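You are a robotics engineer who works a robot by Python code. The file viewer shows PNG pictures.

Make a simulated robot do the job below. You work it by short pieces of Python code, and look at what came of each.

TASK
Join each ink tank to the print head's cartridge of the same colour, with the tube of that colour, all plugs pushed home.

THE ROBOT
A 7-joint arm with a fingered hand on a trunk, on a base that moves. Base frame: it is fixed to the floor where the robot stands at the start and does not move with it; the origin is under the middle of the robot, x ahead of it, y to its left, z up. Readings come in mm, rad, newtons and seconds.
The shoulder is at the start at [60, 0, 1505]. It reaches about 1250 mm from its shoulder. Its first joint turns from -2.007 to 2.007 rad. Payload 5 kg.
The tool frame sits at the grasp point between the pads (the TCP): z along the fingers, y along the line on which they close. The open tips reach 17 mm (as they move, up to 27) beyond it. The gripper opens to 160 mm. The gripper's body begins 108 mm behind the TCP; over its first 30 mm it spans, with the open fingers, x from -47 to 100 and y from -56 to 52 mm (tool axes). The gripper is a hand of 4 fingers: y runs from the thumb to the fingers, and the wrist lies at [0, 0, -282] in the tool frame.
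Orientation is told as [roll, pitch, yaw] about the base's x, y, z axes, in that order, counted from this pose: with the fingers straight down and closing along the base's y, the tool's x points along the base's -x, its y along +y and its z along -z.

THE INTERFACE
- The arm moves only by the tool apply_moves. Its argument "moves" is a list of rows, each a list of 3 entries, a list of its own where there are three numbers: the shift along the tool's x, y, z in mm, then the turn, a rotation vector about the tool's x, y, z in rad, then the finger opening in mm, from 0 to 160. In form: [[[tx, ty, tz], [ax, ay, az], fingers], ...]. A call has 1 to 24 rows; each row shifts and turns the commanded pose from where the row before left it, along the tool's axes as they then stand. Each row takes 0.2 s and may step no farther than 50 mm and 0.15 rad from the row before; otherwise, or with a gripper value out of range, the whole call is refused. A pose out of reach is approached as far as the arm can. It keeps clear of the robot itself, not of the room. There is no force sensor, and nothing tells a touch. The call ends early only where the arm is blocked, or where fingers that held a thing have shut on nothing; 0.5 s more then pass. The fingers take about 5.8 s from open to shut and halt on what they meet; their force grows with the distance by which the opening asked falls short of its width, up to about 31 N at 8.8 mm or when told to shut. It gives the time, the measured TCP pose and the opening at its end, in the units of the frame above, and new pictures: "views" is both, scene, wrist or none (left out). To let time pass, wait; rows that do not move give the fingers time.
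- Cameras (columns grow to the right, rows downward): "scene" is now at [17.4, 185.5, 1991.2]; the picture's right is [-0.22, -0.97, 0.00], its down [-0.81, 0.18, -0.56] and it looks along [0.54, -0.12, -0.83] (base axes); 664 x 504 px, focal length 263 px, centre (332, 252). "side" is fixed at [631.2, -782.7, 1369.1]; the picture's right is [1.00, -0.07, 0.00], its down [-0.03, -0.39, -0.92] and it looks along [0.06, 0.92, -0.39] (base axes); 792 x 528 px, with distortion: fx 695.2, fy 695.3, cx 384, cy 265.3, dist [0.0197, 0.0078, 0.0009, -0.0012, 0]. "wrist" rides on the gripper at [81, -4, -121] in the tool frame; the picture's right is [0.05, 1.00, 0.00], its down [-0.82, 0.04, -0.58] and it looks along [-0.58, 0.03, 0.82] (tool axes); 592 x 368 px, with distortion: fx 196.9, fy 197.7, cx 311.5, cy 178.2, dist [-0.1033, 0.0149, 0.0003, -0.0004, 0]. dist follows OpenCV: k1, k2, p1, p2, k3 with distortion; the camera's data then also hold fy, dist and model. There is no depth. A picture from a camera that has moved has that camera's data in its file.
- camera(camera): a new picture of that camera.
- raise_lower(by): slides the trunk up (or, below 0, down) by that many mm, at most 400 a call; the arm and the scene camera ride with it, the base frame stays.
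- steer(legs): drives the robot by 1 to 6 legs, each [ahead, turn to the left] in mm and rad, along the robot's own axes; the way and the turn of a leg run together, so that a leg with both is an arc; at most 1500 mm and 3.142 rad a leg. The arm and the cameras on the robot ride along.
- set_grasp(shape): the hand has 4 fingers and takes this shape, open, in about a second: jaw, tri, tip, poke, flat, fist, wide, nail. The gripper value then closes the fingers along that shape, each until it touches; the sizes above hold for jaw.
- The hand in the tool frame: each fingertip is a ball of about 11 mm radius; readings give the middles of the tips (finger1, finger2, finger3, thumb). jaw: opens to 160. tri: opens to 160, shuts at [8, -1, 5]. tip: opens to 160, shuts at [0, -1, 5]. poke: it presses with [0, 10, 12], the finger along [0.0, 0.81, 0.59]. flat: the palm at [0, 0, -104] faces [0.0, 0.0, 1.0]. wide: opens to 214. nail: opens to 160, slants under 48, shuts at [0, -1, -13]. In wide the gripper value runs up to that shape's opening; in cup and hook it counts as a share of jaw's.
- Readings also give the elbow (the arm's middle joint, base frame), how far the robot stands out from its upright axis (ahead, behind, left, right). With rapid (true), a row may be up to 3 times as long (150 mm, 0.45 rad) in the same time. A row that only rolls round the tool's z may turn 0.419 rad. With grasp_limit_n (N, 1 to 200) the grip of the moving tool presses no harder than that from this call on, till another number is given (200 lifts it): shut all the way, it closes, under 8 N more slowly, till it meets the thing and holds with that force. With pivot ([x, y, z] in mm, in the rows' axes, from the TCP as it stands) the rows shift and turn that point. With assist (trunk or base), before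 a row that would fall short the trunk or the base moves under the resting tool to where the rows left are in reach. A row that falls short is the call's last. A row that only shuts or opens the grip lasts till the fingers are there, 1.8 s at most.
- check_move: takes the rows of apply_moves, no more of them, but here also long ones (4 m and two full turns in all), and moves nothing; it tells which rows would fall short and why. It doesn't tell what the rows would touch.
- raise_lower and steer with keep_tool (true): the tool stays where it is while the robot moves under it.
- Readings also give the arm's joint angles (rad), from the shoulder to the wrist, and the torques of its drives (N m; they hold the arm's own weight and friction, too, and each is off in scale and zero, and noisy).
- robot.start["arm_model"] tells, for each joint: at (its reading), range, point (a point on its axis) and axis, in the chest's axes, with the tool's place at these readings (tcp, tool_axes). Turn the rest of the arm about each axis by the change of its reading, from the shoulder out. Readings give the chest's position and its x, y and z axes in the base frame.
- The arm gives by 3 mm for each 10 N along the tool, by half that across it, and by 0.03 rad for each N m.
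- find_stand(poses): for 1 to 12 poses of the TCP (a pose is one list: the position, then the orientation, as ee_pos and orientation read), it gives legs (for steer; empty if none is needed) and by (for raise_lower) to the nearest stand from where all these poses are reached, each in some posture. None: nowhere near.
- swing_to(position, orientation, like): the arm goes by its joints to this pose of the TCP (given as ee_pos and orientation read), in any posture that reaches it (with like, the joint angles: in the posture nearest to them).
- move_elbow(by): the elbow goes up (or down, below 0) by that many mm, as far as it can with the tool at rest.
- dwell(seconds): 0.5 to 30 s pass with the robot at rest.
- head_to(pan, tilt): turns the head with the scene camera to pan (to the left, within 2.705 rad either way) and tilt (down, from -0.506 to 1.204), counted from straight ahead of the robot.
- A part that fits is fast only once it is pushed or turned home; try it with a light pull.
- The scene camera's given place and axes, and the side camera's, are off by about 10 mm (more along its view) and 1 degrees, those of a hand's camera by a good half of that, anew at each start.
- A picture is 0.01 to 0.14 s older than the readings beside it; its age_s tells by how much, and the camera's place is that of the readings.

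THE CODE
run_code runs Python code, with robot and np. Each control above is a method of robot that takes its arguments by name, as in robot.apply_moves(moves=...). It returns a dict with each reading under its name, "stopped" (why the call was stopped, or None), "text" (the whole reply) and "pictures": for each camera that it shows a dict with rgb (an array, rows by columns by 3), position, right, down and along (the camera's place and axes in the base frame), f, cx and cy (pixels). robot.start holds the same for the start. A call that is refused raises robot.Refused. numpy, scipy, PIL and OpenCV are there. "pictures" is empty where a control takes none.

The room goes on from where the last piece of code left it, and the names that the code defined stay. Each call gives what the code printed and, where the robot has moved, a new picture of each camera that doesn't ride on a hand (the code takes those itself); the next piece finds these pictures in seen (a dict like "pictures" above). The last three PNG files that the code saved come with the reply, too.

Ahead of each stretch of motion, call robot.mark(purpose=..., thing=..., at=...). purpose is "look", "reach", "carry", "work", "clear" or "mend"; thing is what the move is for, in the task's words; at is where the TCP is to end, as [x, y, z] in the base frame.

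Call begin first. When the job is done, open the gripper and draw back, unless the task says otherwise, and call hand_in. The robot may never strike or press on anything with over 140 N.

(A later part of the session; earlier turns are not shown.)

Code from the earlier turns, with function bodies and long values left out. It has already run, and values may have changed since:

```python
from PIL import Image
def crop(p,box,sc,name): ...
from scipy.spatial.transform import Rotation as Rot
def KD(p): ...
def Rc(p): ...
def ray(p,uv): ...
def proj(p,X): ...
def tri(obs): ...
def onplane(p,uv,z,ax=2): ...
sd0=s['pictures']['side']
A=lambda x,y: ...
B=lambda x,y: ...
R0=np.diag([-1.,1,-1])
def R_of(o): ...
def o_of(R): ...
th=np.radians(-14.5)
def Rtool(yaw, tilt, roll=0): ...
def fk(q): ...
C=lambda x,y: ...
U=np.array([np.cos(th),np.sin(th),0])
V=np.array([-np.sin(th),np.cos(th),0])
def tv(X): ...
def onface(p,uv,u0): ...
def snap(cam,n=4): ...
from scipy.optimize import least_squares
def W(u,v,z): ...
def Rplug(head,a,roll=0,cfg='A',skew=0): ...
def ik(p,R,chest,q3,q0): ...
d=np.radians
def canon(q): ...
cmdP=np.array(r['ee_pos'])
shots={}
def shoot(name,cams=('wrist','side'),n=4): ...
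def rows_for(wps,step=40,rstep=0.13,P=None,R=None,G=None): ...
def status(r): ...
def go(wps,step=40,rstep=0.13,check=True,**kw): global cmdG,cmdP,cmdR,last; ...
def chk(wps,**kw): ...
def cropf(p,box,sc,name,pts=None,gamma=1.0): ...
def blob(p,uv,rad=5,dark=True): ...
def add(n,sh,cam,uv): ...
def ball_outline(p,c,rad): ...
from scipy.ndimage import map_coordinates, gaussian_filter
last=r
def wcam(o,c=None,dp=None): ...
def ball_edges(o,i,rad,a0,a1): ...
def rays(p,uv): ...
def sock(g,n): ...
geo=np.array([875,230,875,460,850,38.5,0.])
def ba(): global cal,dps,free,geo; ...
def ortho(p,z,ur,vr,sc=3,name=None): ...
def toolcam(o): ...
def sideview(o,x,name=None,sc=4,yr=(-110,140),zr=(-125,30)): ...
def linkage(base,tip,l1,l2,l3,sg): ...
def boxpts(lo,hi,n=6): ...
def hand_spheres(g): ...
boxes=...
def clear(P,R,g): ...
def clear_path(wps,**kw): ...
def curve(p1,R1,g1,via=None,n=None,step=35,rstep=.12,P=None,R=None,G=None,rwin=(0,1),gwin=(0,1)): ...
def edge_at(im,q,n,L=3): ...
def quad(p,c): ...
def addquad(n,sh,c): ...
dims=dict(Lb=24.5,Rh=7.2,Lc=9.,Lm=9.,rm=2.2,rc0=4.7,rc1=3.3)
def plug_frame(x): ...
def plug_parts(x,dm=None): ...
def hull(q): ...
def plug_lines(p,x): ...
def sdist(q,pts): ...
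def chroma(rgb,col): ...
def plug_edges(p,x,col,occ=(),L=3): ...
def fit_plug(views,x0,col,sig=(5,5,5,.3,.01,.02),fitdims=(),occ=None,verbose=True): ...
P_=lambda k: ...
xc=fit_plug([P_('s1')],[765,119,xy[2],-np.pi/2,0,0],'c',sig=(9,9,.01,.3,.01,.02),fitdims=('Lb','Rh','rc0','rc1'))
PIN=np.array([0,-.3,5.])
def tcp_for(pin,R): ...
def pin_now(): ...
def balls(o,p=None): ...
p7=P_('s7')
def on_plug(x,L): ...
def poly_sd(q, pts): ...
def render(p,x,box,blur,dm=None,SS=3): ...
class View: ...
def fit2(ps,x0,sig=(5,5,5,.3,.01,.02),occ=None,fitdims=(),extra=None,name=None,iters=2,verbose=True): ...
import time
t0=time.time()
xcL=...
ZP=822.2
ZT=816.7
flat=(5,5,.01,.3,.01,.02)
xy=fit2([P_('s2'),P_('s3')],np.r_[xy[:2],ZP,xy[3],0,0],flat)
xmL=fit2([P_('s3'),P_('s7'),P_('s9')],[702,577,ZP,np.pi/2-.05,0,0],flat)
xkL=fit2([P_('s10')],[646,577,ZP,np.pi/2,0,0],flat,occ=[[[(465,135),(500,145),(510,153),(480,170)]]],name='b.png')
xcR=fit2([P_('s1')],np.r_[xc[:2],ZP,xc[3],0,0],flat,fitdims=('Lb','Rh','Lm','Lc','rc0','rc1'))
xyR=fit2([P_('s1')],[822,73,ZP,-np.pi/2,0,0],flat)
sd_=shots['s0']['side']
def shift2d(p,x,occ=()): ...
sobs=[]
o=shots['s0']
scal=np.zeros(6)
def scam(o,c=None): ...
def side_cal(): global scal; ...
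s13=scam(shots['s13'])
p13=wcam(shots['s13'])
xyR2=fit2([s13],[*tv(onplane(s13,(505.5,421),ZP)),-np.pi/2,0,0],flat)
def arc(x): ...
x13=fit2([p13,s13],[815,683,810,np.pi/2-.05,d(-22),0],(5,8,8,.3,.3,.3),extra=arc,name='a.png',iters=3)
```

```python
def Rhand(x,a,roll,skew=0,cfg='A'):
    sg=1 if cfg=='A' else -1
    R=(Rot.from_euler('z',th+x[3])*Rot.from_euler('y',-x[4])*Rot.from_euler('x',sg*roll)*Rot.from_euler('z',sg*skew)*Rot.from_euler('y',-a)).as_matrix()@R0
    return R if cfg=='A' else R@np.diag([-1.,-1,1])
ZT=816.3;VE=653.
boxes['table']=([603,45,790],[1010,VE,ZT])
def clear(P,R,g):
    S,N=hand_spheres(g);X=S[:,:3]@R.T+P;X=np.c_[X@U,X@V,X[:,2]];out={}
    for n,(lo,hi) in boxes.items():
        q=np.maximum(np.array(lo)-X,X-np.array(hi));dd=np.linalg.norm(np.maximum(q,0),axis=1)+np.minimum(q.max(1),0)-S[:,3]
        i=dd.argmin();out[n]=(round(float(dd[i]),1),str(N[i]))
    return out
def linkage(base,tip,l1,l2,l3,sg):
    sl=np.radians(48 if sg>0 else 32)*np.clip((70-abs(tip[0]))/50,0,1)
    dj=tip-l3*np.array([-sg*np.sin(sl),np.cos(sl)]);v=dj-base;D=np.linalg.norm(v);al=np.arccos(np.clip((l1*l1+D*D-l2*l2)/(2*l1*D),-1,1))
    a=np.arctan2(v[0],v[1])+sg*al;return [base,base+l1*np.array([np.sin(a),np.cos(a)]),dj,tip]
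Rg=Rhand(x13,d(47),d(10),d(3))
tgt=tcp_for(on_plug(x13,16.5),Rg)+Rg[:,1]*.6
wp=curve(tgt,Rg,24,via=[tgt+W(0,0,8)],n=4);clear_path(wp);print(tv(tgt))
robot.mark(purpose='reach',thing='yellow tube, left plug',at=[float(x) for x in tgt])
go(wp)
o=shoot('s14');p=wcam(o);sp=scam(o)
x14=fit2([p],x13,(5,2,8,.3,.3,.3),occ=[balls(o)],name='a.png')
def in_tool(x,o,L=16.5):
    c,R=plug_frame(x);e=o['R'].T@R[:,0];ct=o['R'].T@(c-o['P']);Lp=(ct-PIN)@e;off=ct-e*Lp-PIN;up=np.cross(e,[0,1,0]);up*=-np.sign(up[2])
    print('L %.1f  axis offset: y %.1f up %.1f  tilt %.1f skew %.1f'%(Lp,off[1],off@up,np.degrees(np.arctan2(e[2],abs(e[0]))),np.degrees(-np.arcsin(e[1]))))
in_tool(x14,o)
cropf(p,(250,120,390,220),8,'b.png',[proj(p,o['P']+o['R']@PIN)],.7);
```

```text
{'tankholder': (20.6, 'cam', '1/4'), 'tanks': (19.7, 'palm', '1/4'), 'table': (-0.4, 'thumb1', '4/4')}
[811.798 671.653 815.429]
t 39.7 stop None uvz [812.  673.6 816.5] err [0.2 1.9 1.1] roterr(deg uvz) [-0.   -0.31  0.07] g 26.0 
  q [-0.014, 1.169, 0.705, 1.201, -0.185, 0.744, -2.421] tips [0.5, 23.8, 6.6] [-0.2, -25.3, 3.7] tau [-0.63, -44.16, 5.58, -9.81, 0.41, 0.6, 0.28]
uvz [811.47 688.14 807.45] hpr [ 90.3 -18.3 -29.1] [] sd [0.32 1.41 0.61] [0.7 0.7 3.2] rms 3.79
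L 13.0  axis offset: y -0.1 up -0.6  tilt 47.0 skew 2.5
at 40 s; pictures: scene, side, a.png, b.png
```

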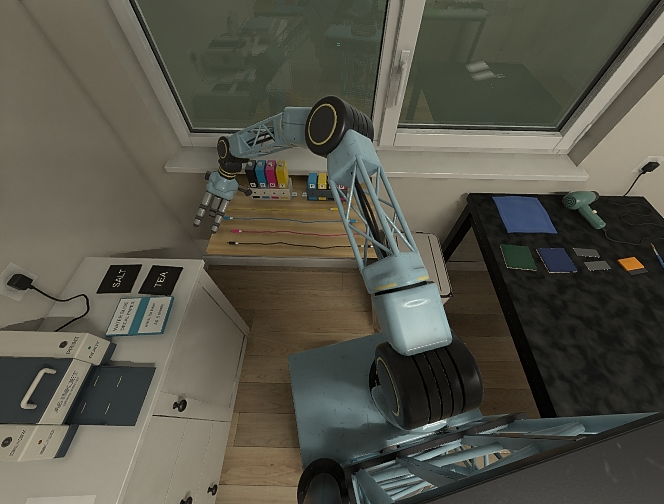

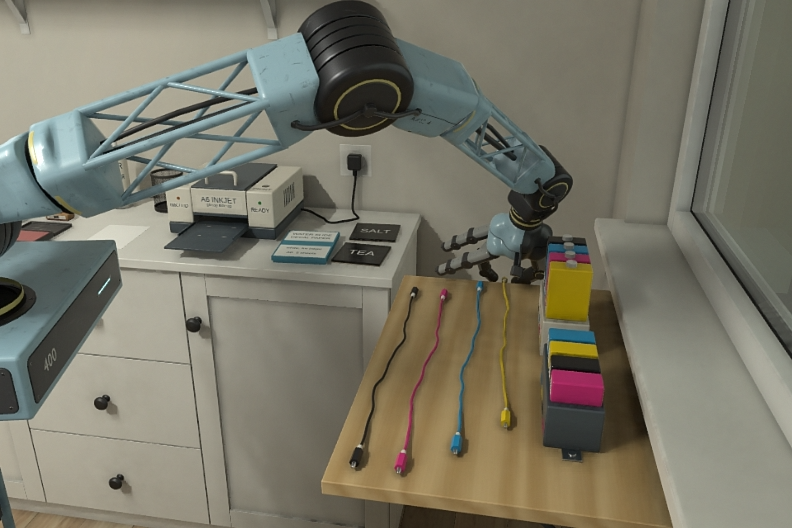

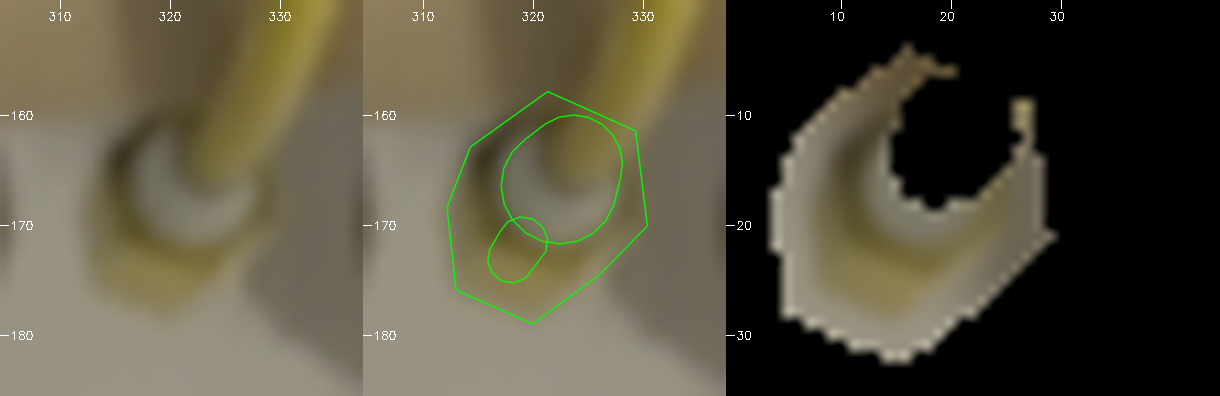

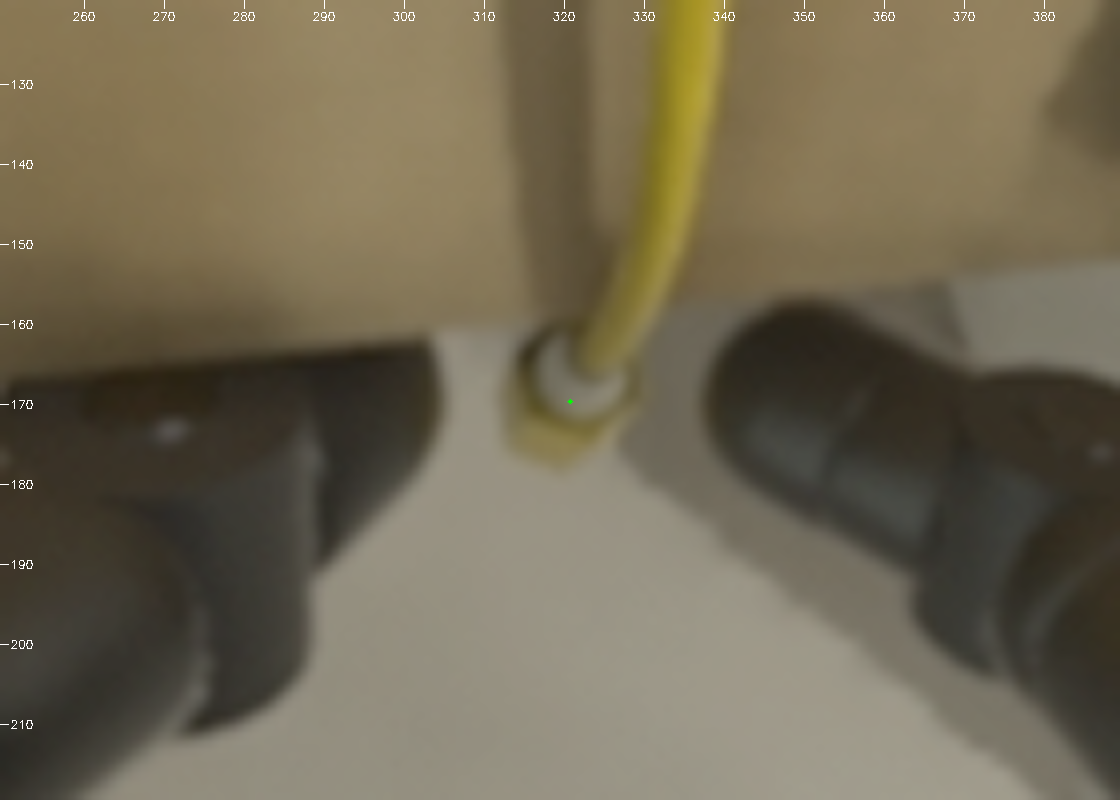

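```python
def edge_in_tool(P,R,ve=None):
    ve=VE if ve is None else ve;a=R.T@(W(0,ve,ZT)-P);e=R.T@U
    return [(a+e*(y-a[1])/e[1]).round(1) for y in (-45,-35,-25,20,35)]
print('now',edge_in_tool(o['P'],o['R']))
xg=x14.copy();xg[1]+=.8;xg[2]-=.27
for a_,r_,L in [(42,7,17.5),(40,7,17.5),(42,5,17.5),(38,6,17.5)]:
    R=Rhand(xg,d(a_),d(r_),d(3.5));P=tcp_for(on_plug(xg,L),R);print(a_,r_,L,edge_in_tool(P,R),[round((P+R@np.array(t))[2]-ZT,1) for t in ([30,123,-13],[30,116,-8])])
print('edge',[tv(onplane(p,uv,ZT)) for uv in [(270,165),(308,161),(375,153.5)]])
```

```text
now [array([ 13.9, -45. , -16.6]), array([ 14.9, -35. , -15.1]), array([ 15.8, -25. , -13.6]), array([20. , 20. , -6.7]), array([21.4, 35. , -4.4])]
42 7 17.5 [array([ 14.8, -45. , -12.2]), array([ 15.1, -35. , -10.9]), array([ 15.4, -25. ,  -9.5]), array([16.8, 20. , -3.5]), array([17.3, 35. , -1.5])] [np.float64(17.2), np.float64(11.7)]
40 7 17.5 [array([ 15.3, -45. , -11.7]), array([ 15.6, -35. , -10.4]), array([ 15.9, -25. ,  -9. ]), array([17.1, 20. , -2.9]), array([17.5, 35. , -0.9])] [np.float64(18.4), np.float64(12.8)]
42 5 17.5 [array([ 15.8, -45. , -11. ]), array([ 15.9, -35. , -10. ]), array([ 16. , -25. ,  -8.9]), array([16.4, 20. , -4. ]), array([16.5, 35. , -2.4])] [np.float64(13.2), np.float64(7.9)]
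38 6 17.5 [array([ 16.4, -45. , -10.5]), array([ 16.5, -35. ,  -9.3]), array([ 16.6, -25. ,  -8.1]), array([17.2, 20. , -2.6]), array([17.3, 35. , -0.7])] [np.float64(17.6), np.float64(12.1)]
edge [array([847.077, 652.697, 816.3  ]), array([822.294, 653.051, 816.3  ]), array([776.334, 652.63 , 816.3  ])]
at 40 s; pictures: none, as the robot has not moved
```

```python
Rg=Rhand(xg,d(42),d(7),d(3.5))
tgt=tcp_for(on_plug(xg,17.5),Rg)+Rg[:,1]*.3
go(curve(tgt,Rg,24,n=2))
o=shoot('s15',('wrist',));p=wcam(o)
x15=fit2([p],xg,(5,1,8,.3,.3,.3),occ=[balls(o)],iters=1);in_tool(x15,o)
cropf(p,(250,120,390,220),8,'a.png',[proj(p,o['P']+o['R']@PIN)],.7);
```

```text
t 40.6 stop None uvz [811.2 672.4 817.4] err [-0.5  2.1  0.1] roterr(deg uvz) [-0.12 -0.08  0.18] g 23.8 
  q [-0.072, 1.15, 0.651, 1.166, -0.234, 0.801, -2.4] tips [0.5, 23.8, 6.6] [-0.3, -25.3, 5.3] tau [-1.61, -48.41, 6.89, -11.98, 0.63, -0.15, 0.15]
uvz [809.79 688.86 808.24] hpr [ 92.  -19.3 -25.7] [] sd [0.52 0.94 0.74] [1.2 1.2 4.3] rms 3.8
L 15.2  axis offset: y 0.6 up 0.4  tilt 43.1 skew 2.2
at 41 s; pictures: scene, side, a.png
```

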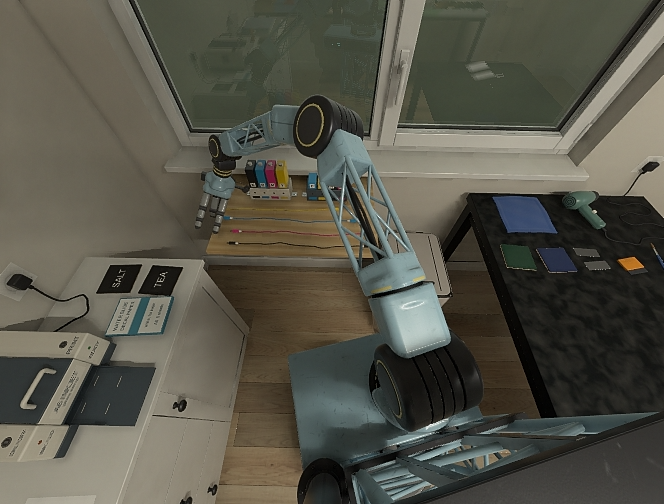

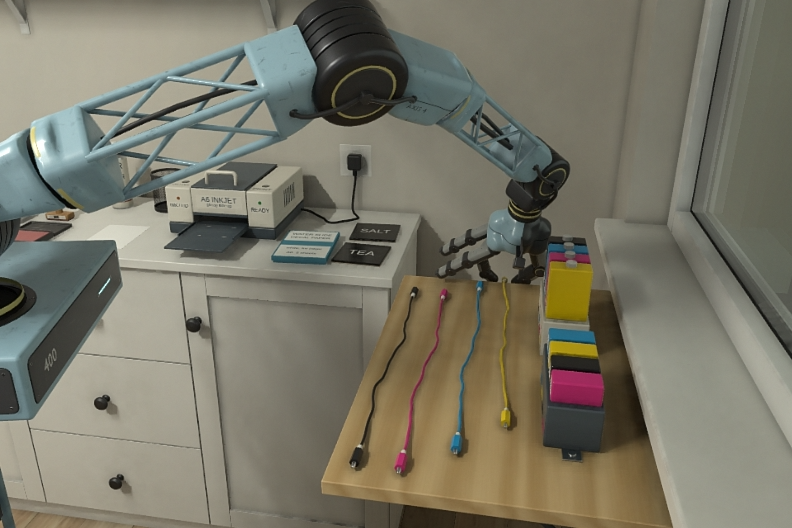

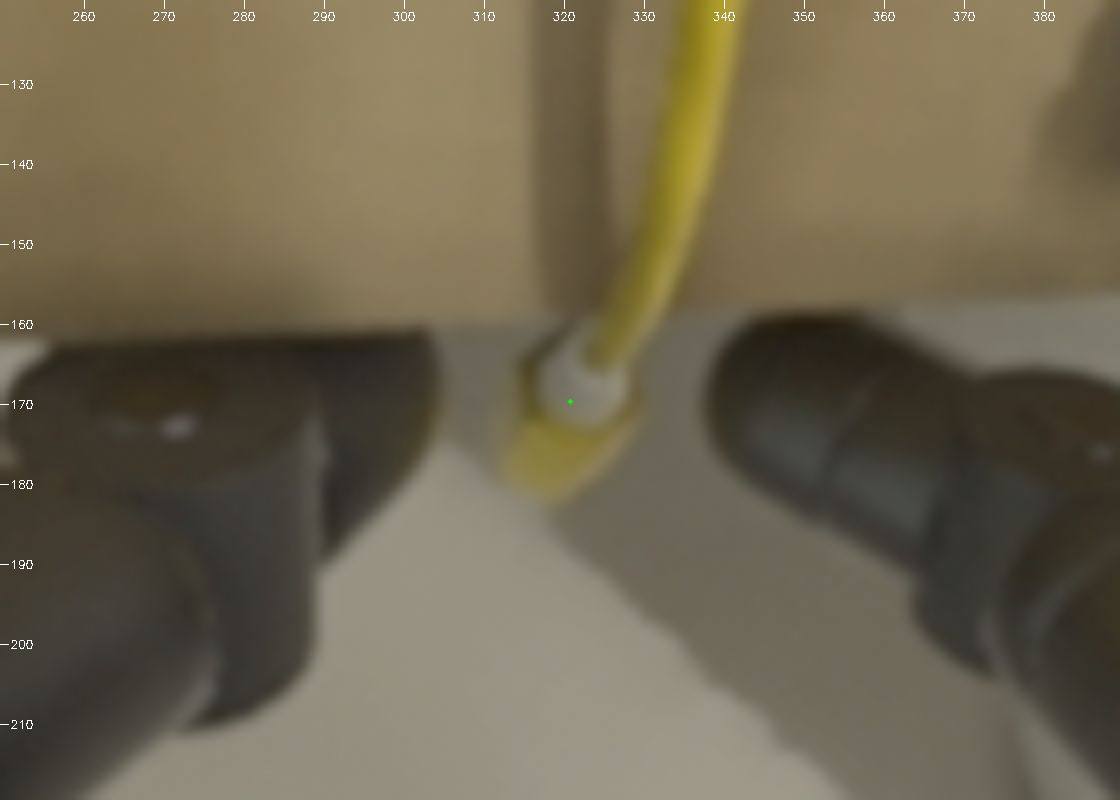

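```python
t_=cmdP+W(0,-1.5,.8)
go([(t_,None,18),(t_,None,0)])
o=shoot('s16',('wrist',));p=wcam(o);print(last['fingertips'])
cropf(p,(250,120,390,220),8,'a.png',[proj(p,o['P']+o['R']@PIN)],.7);
```

```text
t 41.9 stop None uvz [812.6 669.6 817.6] err [ 1.   0.8 -0.5] roterr(deg uvz) [-0.18 -0.08  0.01] g 15.6 
  q [-0.07, 1.147, 0.651, 1.171, -0.234, 0.801, -2.398] tips [-0.2, 14.3, 4.4] [0.2, -15.9, 1.7] tau [-1.34, -48.64, 7.3, -12.2, 0.68, -0.11, 0.11]
[[30.6, 111.8, -5.6], [-0.2, 14.3, 4.4], [-29.9, 112.3, -4.5], [0.2, -15.9, 1.7]]
at 42 s; pictures: scene, side, a.png
```

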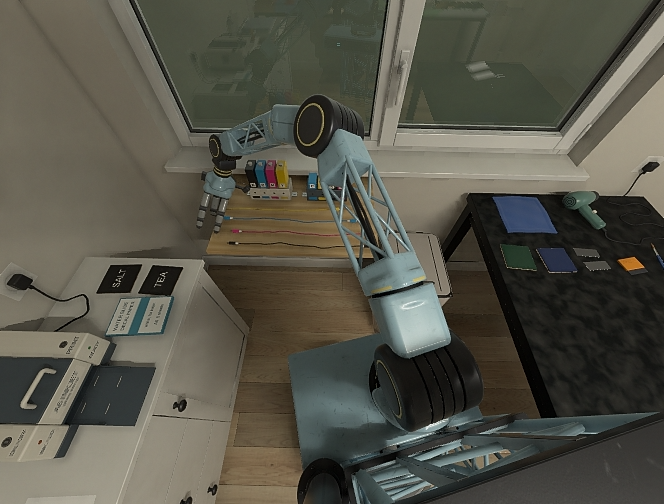

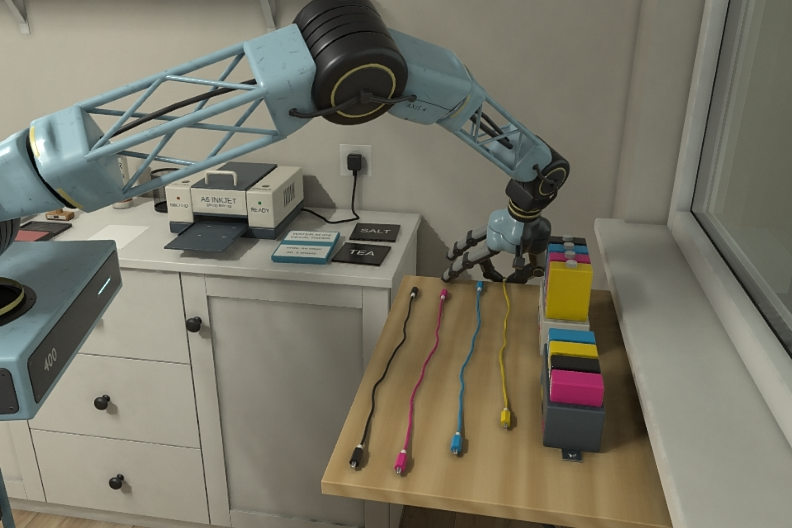

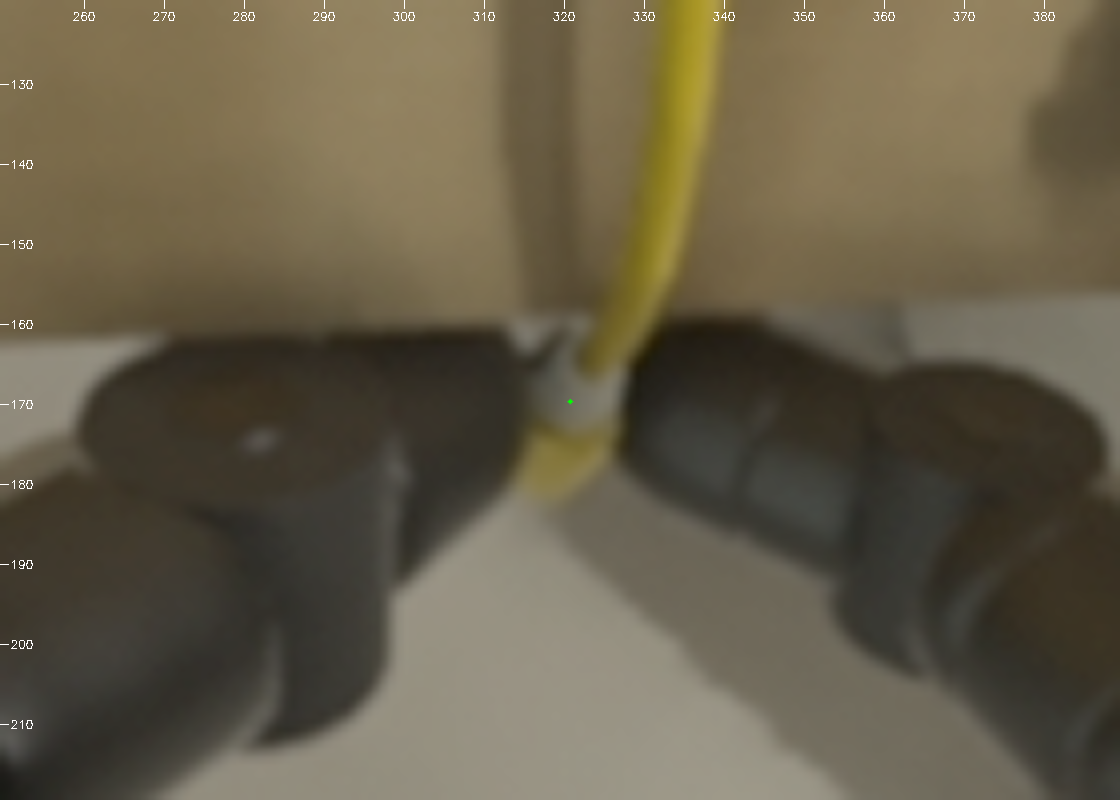

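```python
PIN=np.array([0,-.3,4.])
x16=x15.copy();x16[1]=689
def held_of(x,o):
    c,R=plug_frame(x);return o['R'].T@(c-o['P']),o['R'].T@R
def x_of(held,P,R):
    c=P+R@held[0];h,pn,ro=Rot.from_matrix(R@held[1]).as_euler('ZYX');return np.r_[tv(c),h-th,-pn,ro]
x16=fit2([p],x16,(5,1,8,.1,.1,.2),occ=[balls(o)],iters=2,name='a.png');in_tool(x16,o)
held=held_of(x16,o)
def pose_for(held,front,head,roll,pitch=0,cfg='A'):
    """tool pose that puts the held plug's front at 'front', nose along head (from U); roll lifts the idle fingers"""
    e=held[1][:,0];sg=1 if cfg=='A' else -1;l=sg*np.array([0,1.,0]);l=l-e*(l@e);l/=np.linalg.norm(l);F=np.c_[e,l,np.cross(e,l)]
    Rw=(Rot.from_euler('z',th+head)*Rot.from_euler('y',-pitch)*Rot.from_euler('x',sg*roll)).as_matrix();R=Rw@F.T
    return front-R@held[0],R
HA=geo[6]*.6;UA=U*np.cos(HA)+V*np.sin(HA)
S=sock(geo,'tY');print(tv(S))
Ph,Rh_=pose_for(held,S,HA,d(8));print('home',clear(Ph,Rh_,8))
Pm,Rm=pose_for(held,W(796,548,850),d(62),d(10),d(-6))
wp=curve(Pm,Rm,0,via=[cmdP+W(0,3,30),cmdP+W(-18,-50,36)],rwin=(.1,1),step=25)
wp=[(a,b,0) for a,b,c in wp];clear_path(wp)
robot.mark(purpose='carry',thing='yellow tube, left plug to the yellow tank',at=[float(x) for x in Ph])
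go(wp);print(last['fingertips'])
o=shoot('s17');p=wcam(o)
cropf(p,(250,120,390,220),8,'b.png',plug_lines(p,x_of(held,o['P'],o['R'])),.7);
```

```text
uvz [810.84 688.99 807.54] hpr [ 86.6 -21.9 -25.3] [] sd [0.89 0.97 0.95] [2.4 1.7 4.4] rms 5.21
L 18.8  axis offset: y 2.6 up 0.4  tilt 45.1 skew 7.3
[871.224 403.972 855.697]
home {'tankholder': (4.8, 'thumb2'), 'tanks': (20.0, 'thumb2'), 'head': (39.2, 'knuckle'), 'carts': (46.0, 'knuckle'), 'sill': (117.8, 'thumb2'), 'window': (232.8, 'thumb2'), 'table': (23.6, 'thumb2')}
{'tankholder': (15.3, 'knuckle', '16/24'), 'tanks': (15.8, 'bulge', '7/24'), 'table': (4.1, 'thumb2', '3/24')}
t 44.5 stop None uvz [789.8 527.4 854.3] err [ 1.1 -0.4  0.2] roterr(deg uvz) [-0.12  0.04  0.36] g 15.5 
  q [0.374, 0.972, 0.826, 1.817, -0.106, 0.171, -2.3] tips [-0.2, 14.3, 4.4] [0.2, -15.9, 1.7] tau [-0.89, -38.11, 10.39, -8.53, 0.43, -0.45, 0.1]
[[29.5, 95.6, 4.5], [-0.2, 14.3, 4.4], [-30.1, 95.7, 4.7], [0.2, -15.9, 1.7]]
at 45 s; pictures: scene, side, a.png, b.png
```

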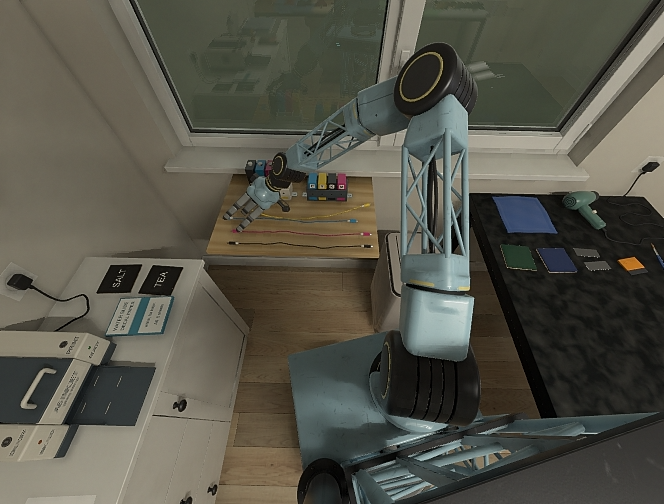

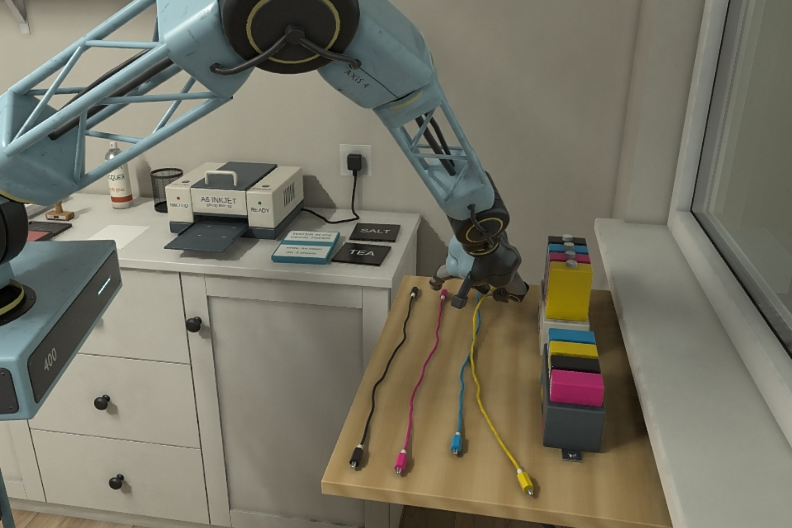

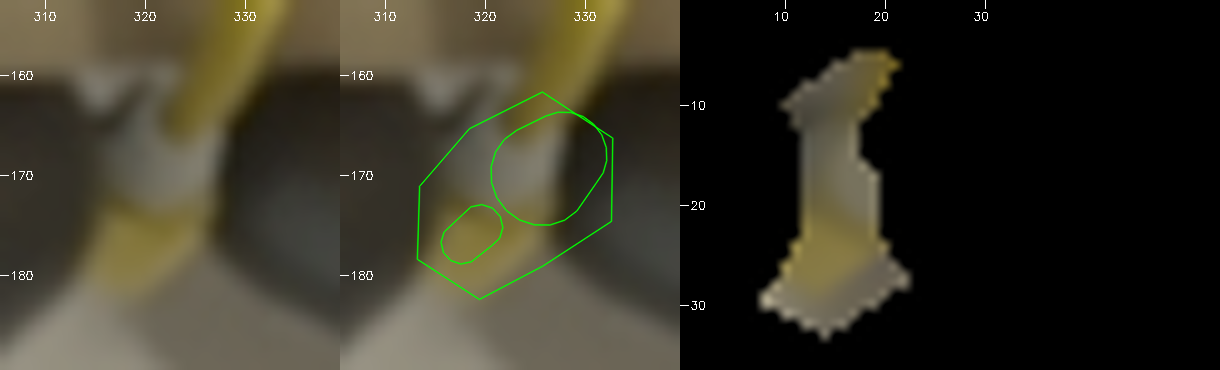

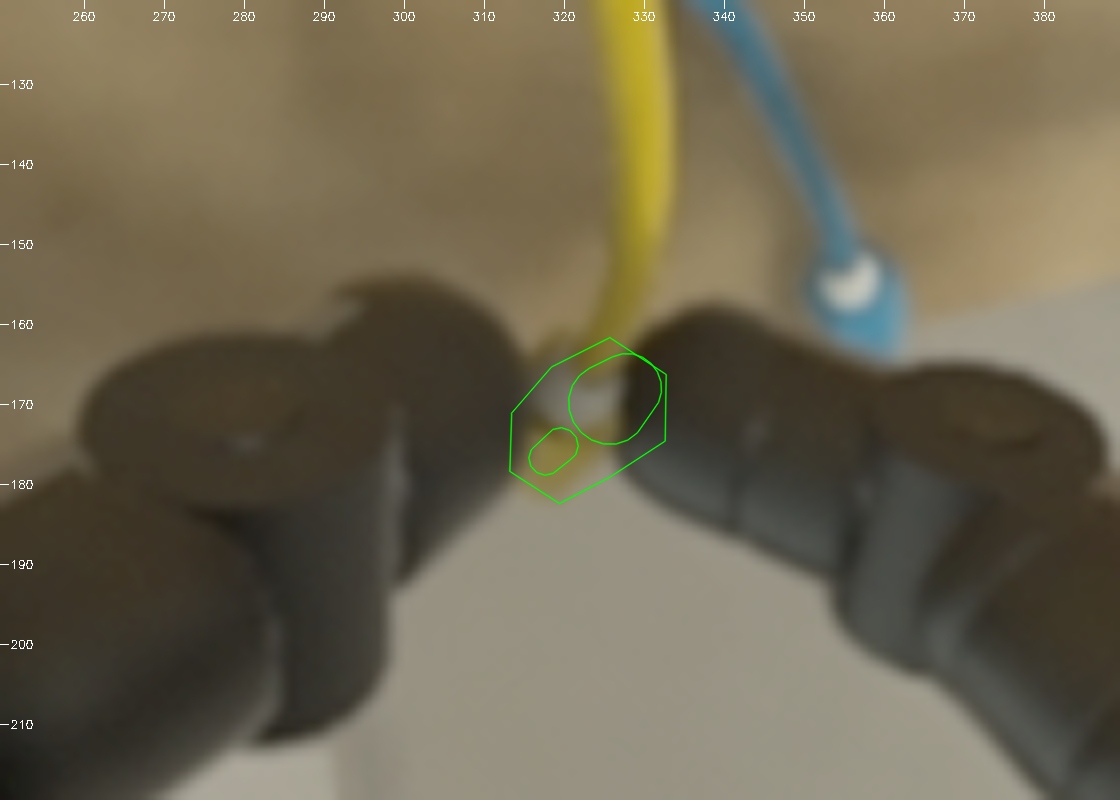

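```python
r=robot.dwell(seconds=1.0);last=r;status(r);print(r['fingertips'])
o=shoot('s18');p=wcam(o)
cropf(p,(0,0,592,368),2,'a.png',None,.7);
for k in shots: print(k,shots[k]['g'],shots[k]['tips'][[0,2]].tolist())
```

```text
t 45.7 stop None uvz [789.7 527.5 854.7] err [ 0.9 -0.2  0.6] roterr(deg uvz) [-0.21 -0.    0.29] g 15.5 
  q [0.372, 0.97, 0.824, 1.815, -0.106, 0.173, -2.299] tips [-0.2, 14.3, 4.4] [0.2, -15.9, 1.7] tau [-1.33, -38.45, 9.42, -8.93, 0.32, -0.54, 0.18]
[[30.1, 93.6, 5.3], [-0.2, 14.3, 4.4], [-30.1, 95.7, 4.7], [0.2, -15.9, 1.7]]
s0 160.0 [[30.1, 123.1, -13.6], [-30.0, 122.9, -12.7]]
s1 108.5 [[30.1, 121.2, -11.4], [-30.6, 122.5, -12.4]]
s2 109.3 [[30.1, 124.0, -15.1], [-29.7, 116.7, -8.2]]
s3 27.0 [[30.4, 122.5, -13.7], [-29.9, 123.7, -13.9]]
s4 19.5 [[29.9, 124.1, -14.6], [-29.7, 124.6, -16.1]]
s5 5.2 [[30.6, 121.1, -11.2], [-30.0, 121.3, -11.5]]
s6 2.8 [[30.1, 117.3, -8.6], [-30.4, 115.1, -7.3]]
s7 15.6 [[29.8, 125.0, -15.3], [-30.1, 124.3, -15.3]]
s8 15.7 [[29.8, 125.0, -15.3], [-30.1, 124.3, -15.3]]
s9 5.8 [[30.3, 114.2, -5.9], [-29.9, 113.2, -5.3]]
s10 4.9 [[30.3, 106.0, -0.9], [-30.3, 104.6, -1.0]]
s11 0.0 [[30.1, 117.8, -8.6], [-29.9, 116.8, -8.6]]
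s12 0.0 [[30.7, 113.1, -6.2], [-30.1, 112.3, -6.2]]
s13 25.8 [[30.1, 124.2, -13.9], [-30.2, 125.6, -14.9]]
s14 26.0 [[30.1, 124.2, -13.9], [-30.2, 125.6, -14.9]]
s15 23.8 [[30.1, 124.2, -13.9], [-30.2, 125.6, -14.9]]
s16 15.6 [[30.6, 111.8, -5.6], [-29.9, 112.3, -4.5]]
s17 15.5 [[29.5, 95.6, 4.5], [-30.1, 95.7, 4.7]]
s18 15.5 [[30.1, 93.6, 5.3], [-30.1, 95.7, 4.7]]
at 46 s; pictures: scene, side, a.png
```

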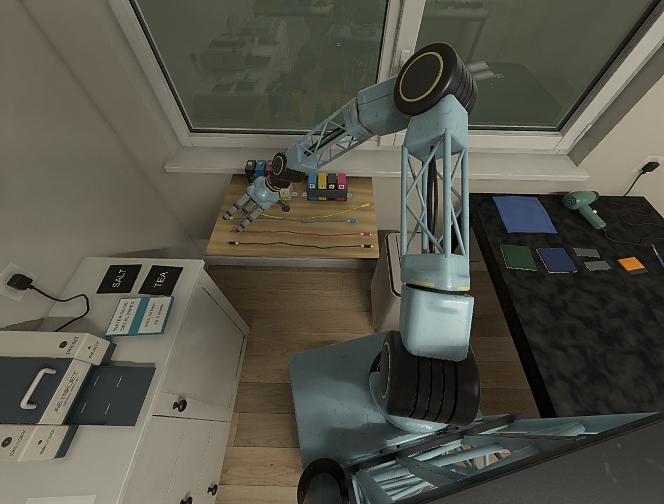

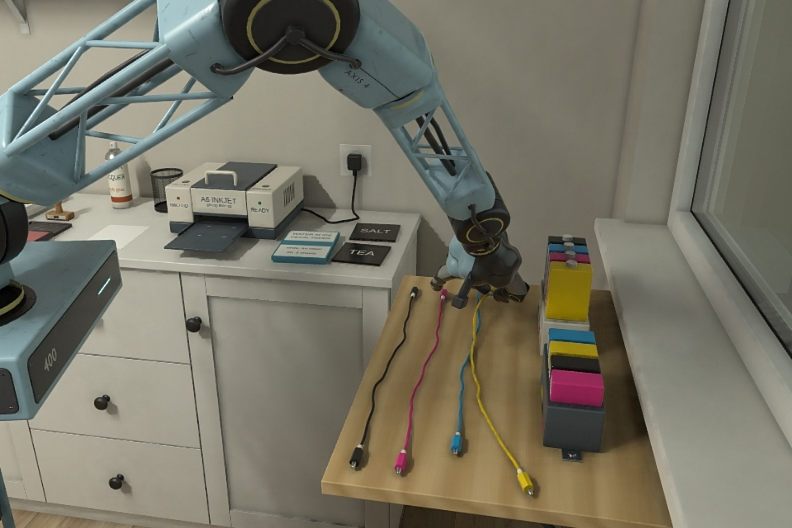

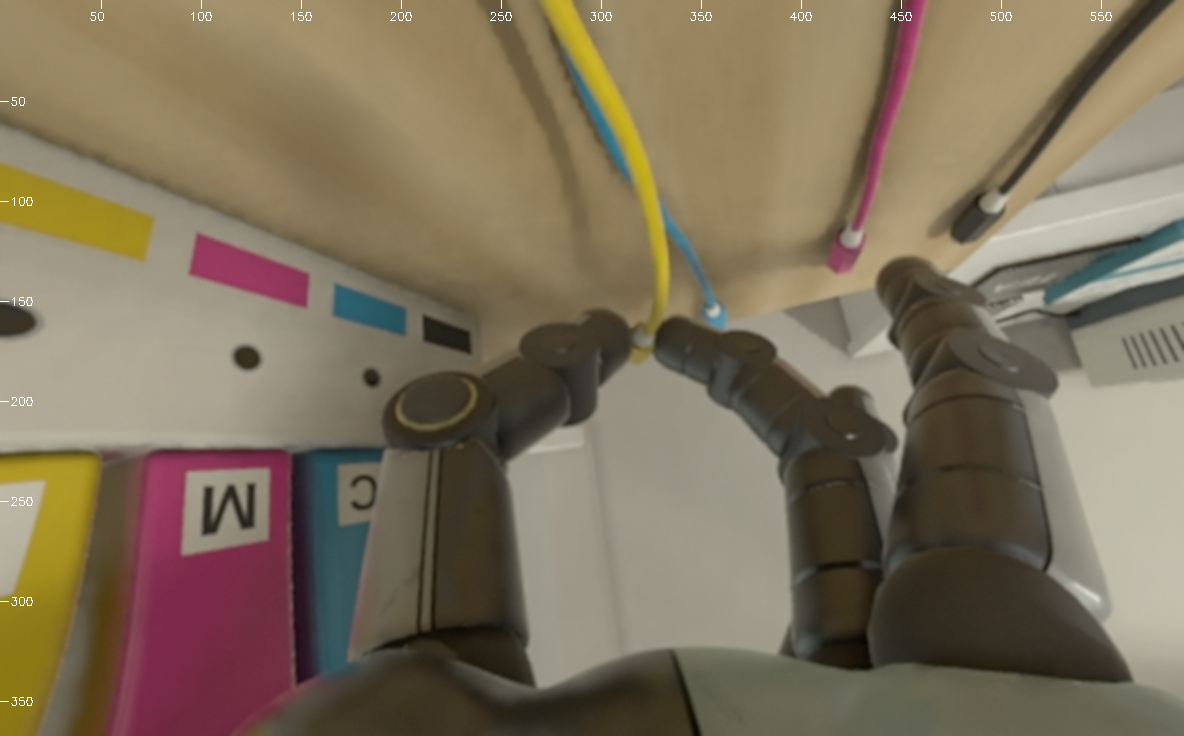

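```python
IDLE=[123,-13]
_hs=hand_spheres
def hand_spheres(g):
    S,N=_hs(max(g,8) if g<.5 else g);yy,zz=(95,5) if g<2 else (123,-13)
    for nm,xx in (('idle+',30),('idle-',-30)):
        t=np.linspace(0,1,12)[:,None];S[N==nm,:3]=np.array([xx,32,-104])*(1-t)+np.array([xx,yy,zz])*t
    return S,N
def pinned(o,L0,sL=1.):
    def ex(x):
        c,R=plug_frame(x);e=o['R'].T@R[:,0];ct=o['R'].T@(c-o['P']);Lp=(ct-PIN)@e;off=ct-e*Lp-PIN
        return np.array([(off[1]-.3)/.15,(Lp-L0)/sL])
    return ex
o=shots['s18'];p=wcam(o)
h15=held_of(x15,shots['s15']);h15=(h15[0]+h15[1][:,0]*2.5,h15[1])
x18=fit2([p],x_of(h15,o['P'],o['R']),(5,5,5,.05,.05,.2),occ=[balls(o)],extra=pinned(o,18.7),name='a.png');in_tool(x18,o)
held=held_of(x18,o)
Ph,Rh_=pose_for(held,S,HA,d(9));print('home',clear(Ph,Rh_,0))
Pp,Rp=pose_for(held,S-UA*22,HA+d(1),d(9))
wp=curve(Pp,Rp,0,via=[W(765,520,950),W(775,420,965),Pp+W(-25,0,10)],rwin=(0,.75),step=25)
clear_path(wp);chk(wp)
```

```text
uvz [798.02 546.7  850.1 ] hpr [ 64.1  -4.3 -27.6] [] sd [0.57 0.78 0.46] [1.3 0.9 5. ] rms 4.8
L 18.4  axis offset: y 0.4 up -0.2  tilt 43.5 skew 5.2
home {'tankholder': (5.0, 'thumb2'), 'tanks': (-0.5, 'idle-'), 'head': (41.2, 'knuckle'), 'carts': (48.0, 'knuckle'), 'sill': (108.0, 'idle-'), 'window': (222.5, 'idle-'), 'table': (22.5, 'idle+')}
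{'tankholder': (21.7, 'idle-', '37/37'), 'tanks': (23.1, 'idle-', '37/37'), 'table': (22.5, 'idle+', '37/37')}
15 rows
every row is in reach
fingertips at the last pose, as now bent (base frame): [[900.0, 282.0, 848.0], [908.0, 196.0, 857.0], [942.0, 270.0, 890.0], [903.0, 168.0, 854.0]]
at 46 s; pictures: scene, side, a.png
```

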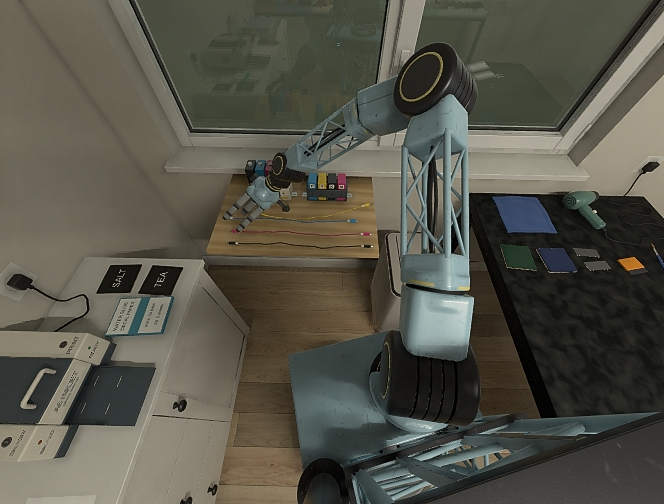

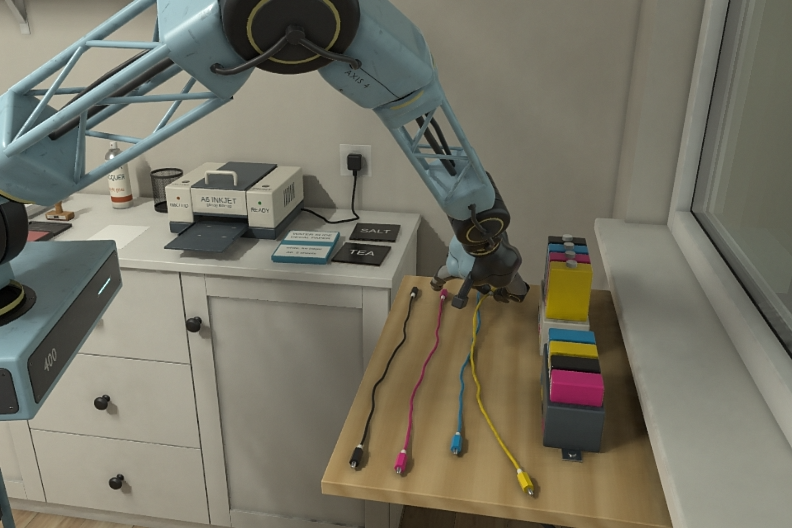

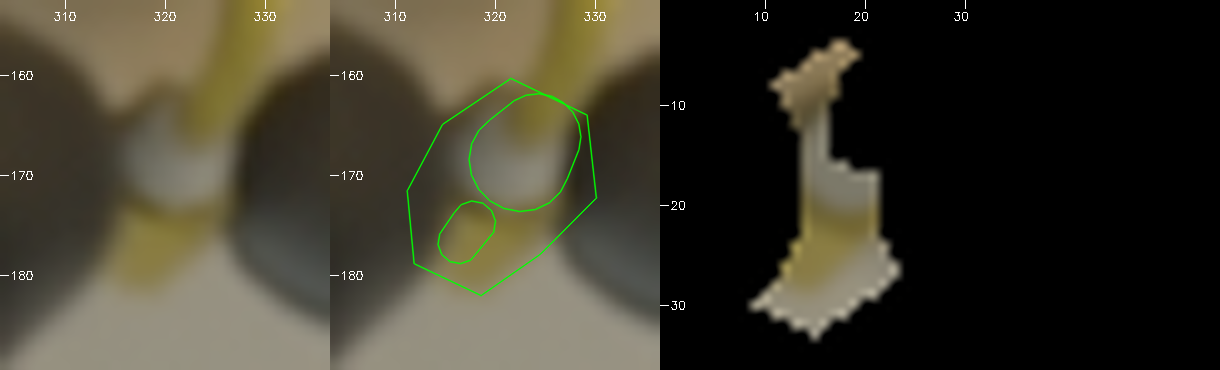

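```python
go(wp);print(last['fingertips'])
o=shoot('s19');p=wcam(o);sp=scam(o);x=x_of(held,o['P'],o['R'])
socks=lambda p_:[proj(p_,sock(geo,n)) for n in ('tY','tM','tC','tK','hC','hY','hK','hM') if (sock(geo,n)-p_['position'])@p_['along']>0]
cropf(p,(0,0,592,368),2,'a.png',socks(p),.7)
cropf(p,(270,130,390,220),9,'b.png',socks(p),.7)
cropf(sp,(470,290,570,360),11,'c.png',plug_lines(sp,x)+socks(sp),.7);
```

```text
t 49.2 stop None uvz [830.1 403.9 857.2] err [ 2.1  0.9 -1.5] roterr(deg uvz) [-0.42 -0.06  0.32] g 15.5 
  q [-0.098, 0.691, 0.284, 2.089, 0.724, -0.534, -1.918] tips [-0.2, 14.3, 4.4] [0.2, -15.9, 1.7] tau [-1.11, -35.52, 0.74, -9.39, -0.38, -1.23, 0.19]
[[30.1, 93.6, 5.3], [-0.2, 14.3, 4.4], [-30.1, 95.7, 4.7], [0.2, -15.9, 1.7]]
at 49 s; pictures: scene, side, a.png, b.png, c.png
```

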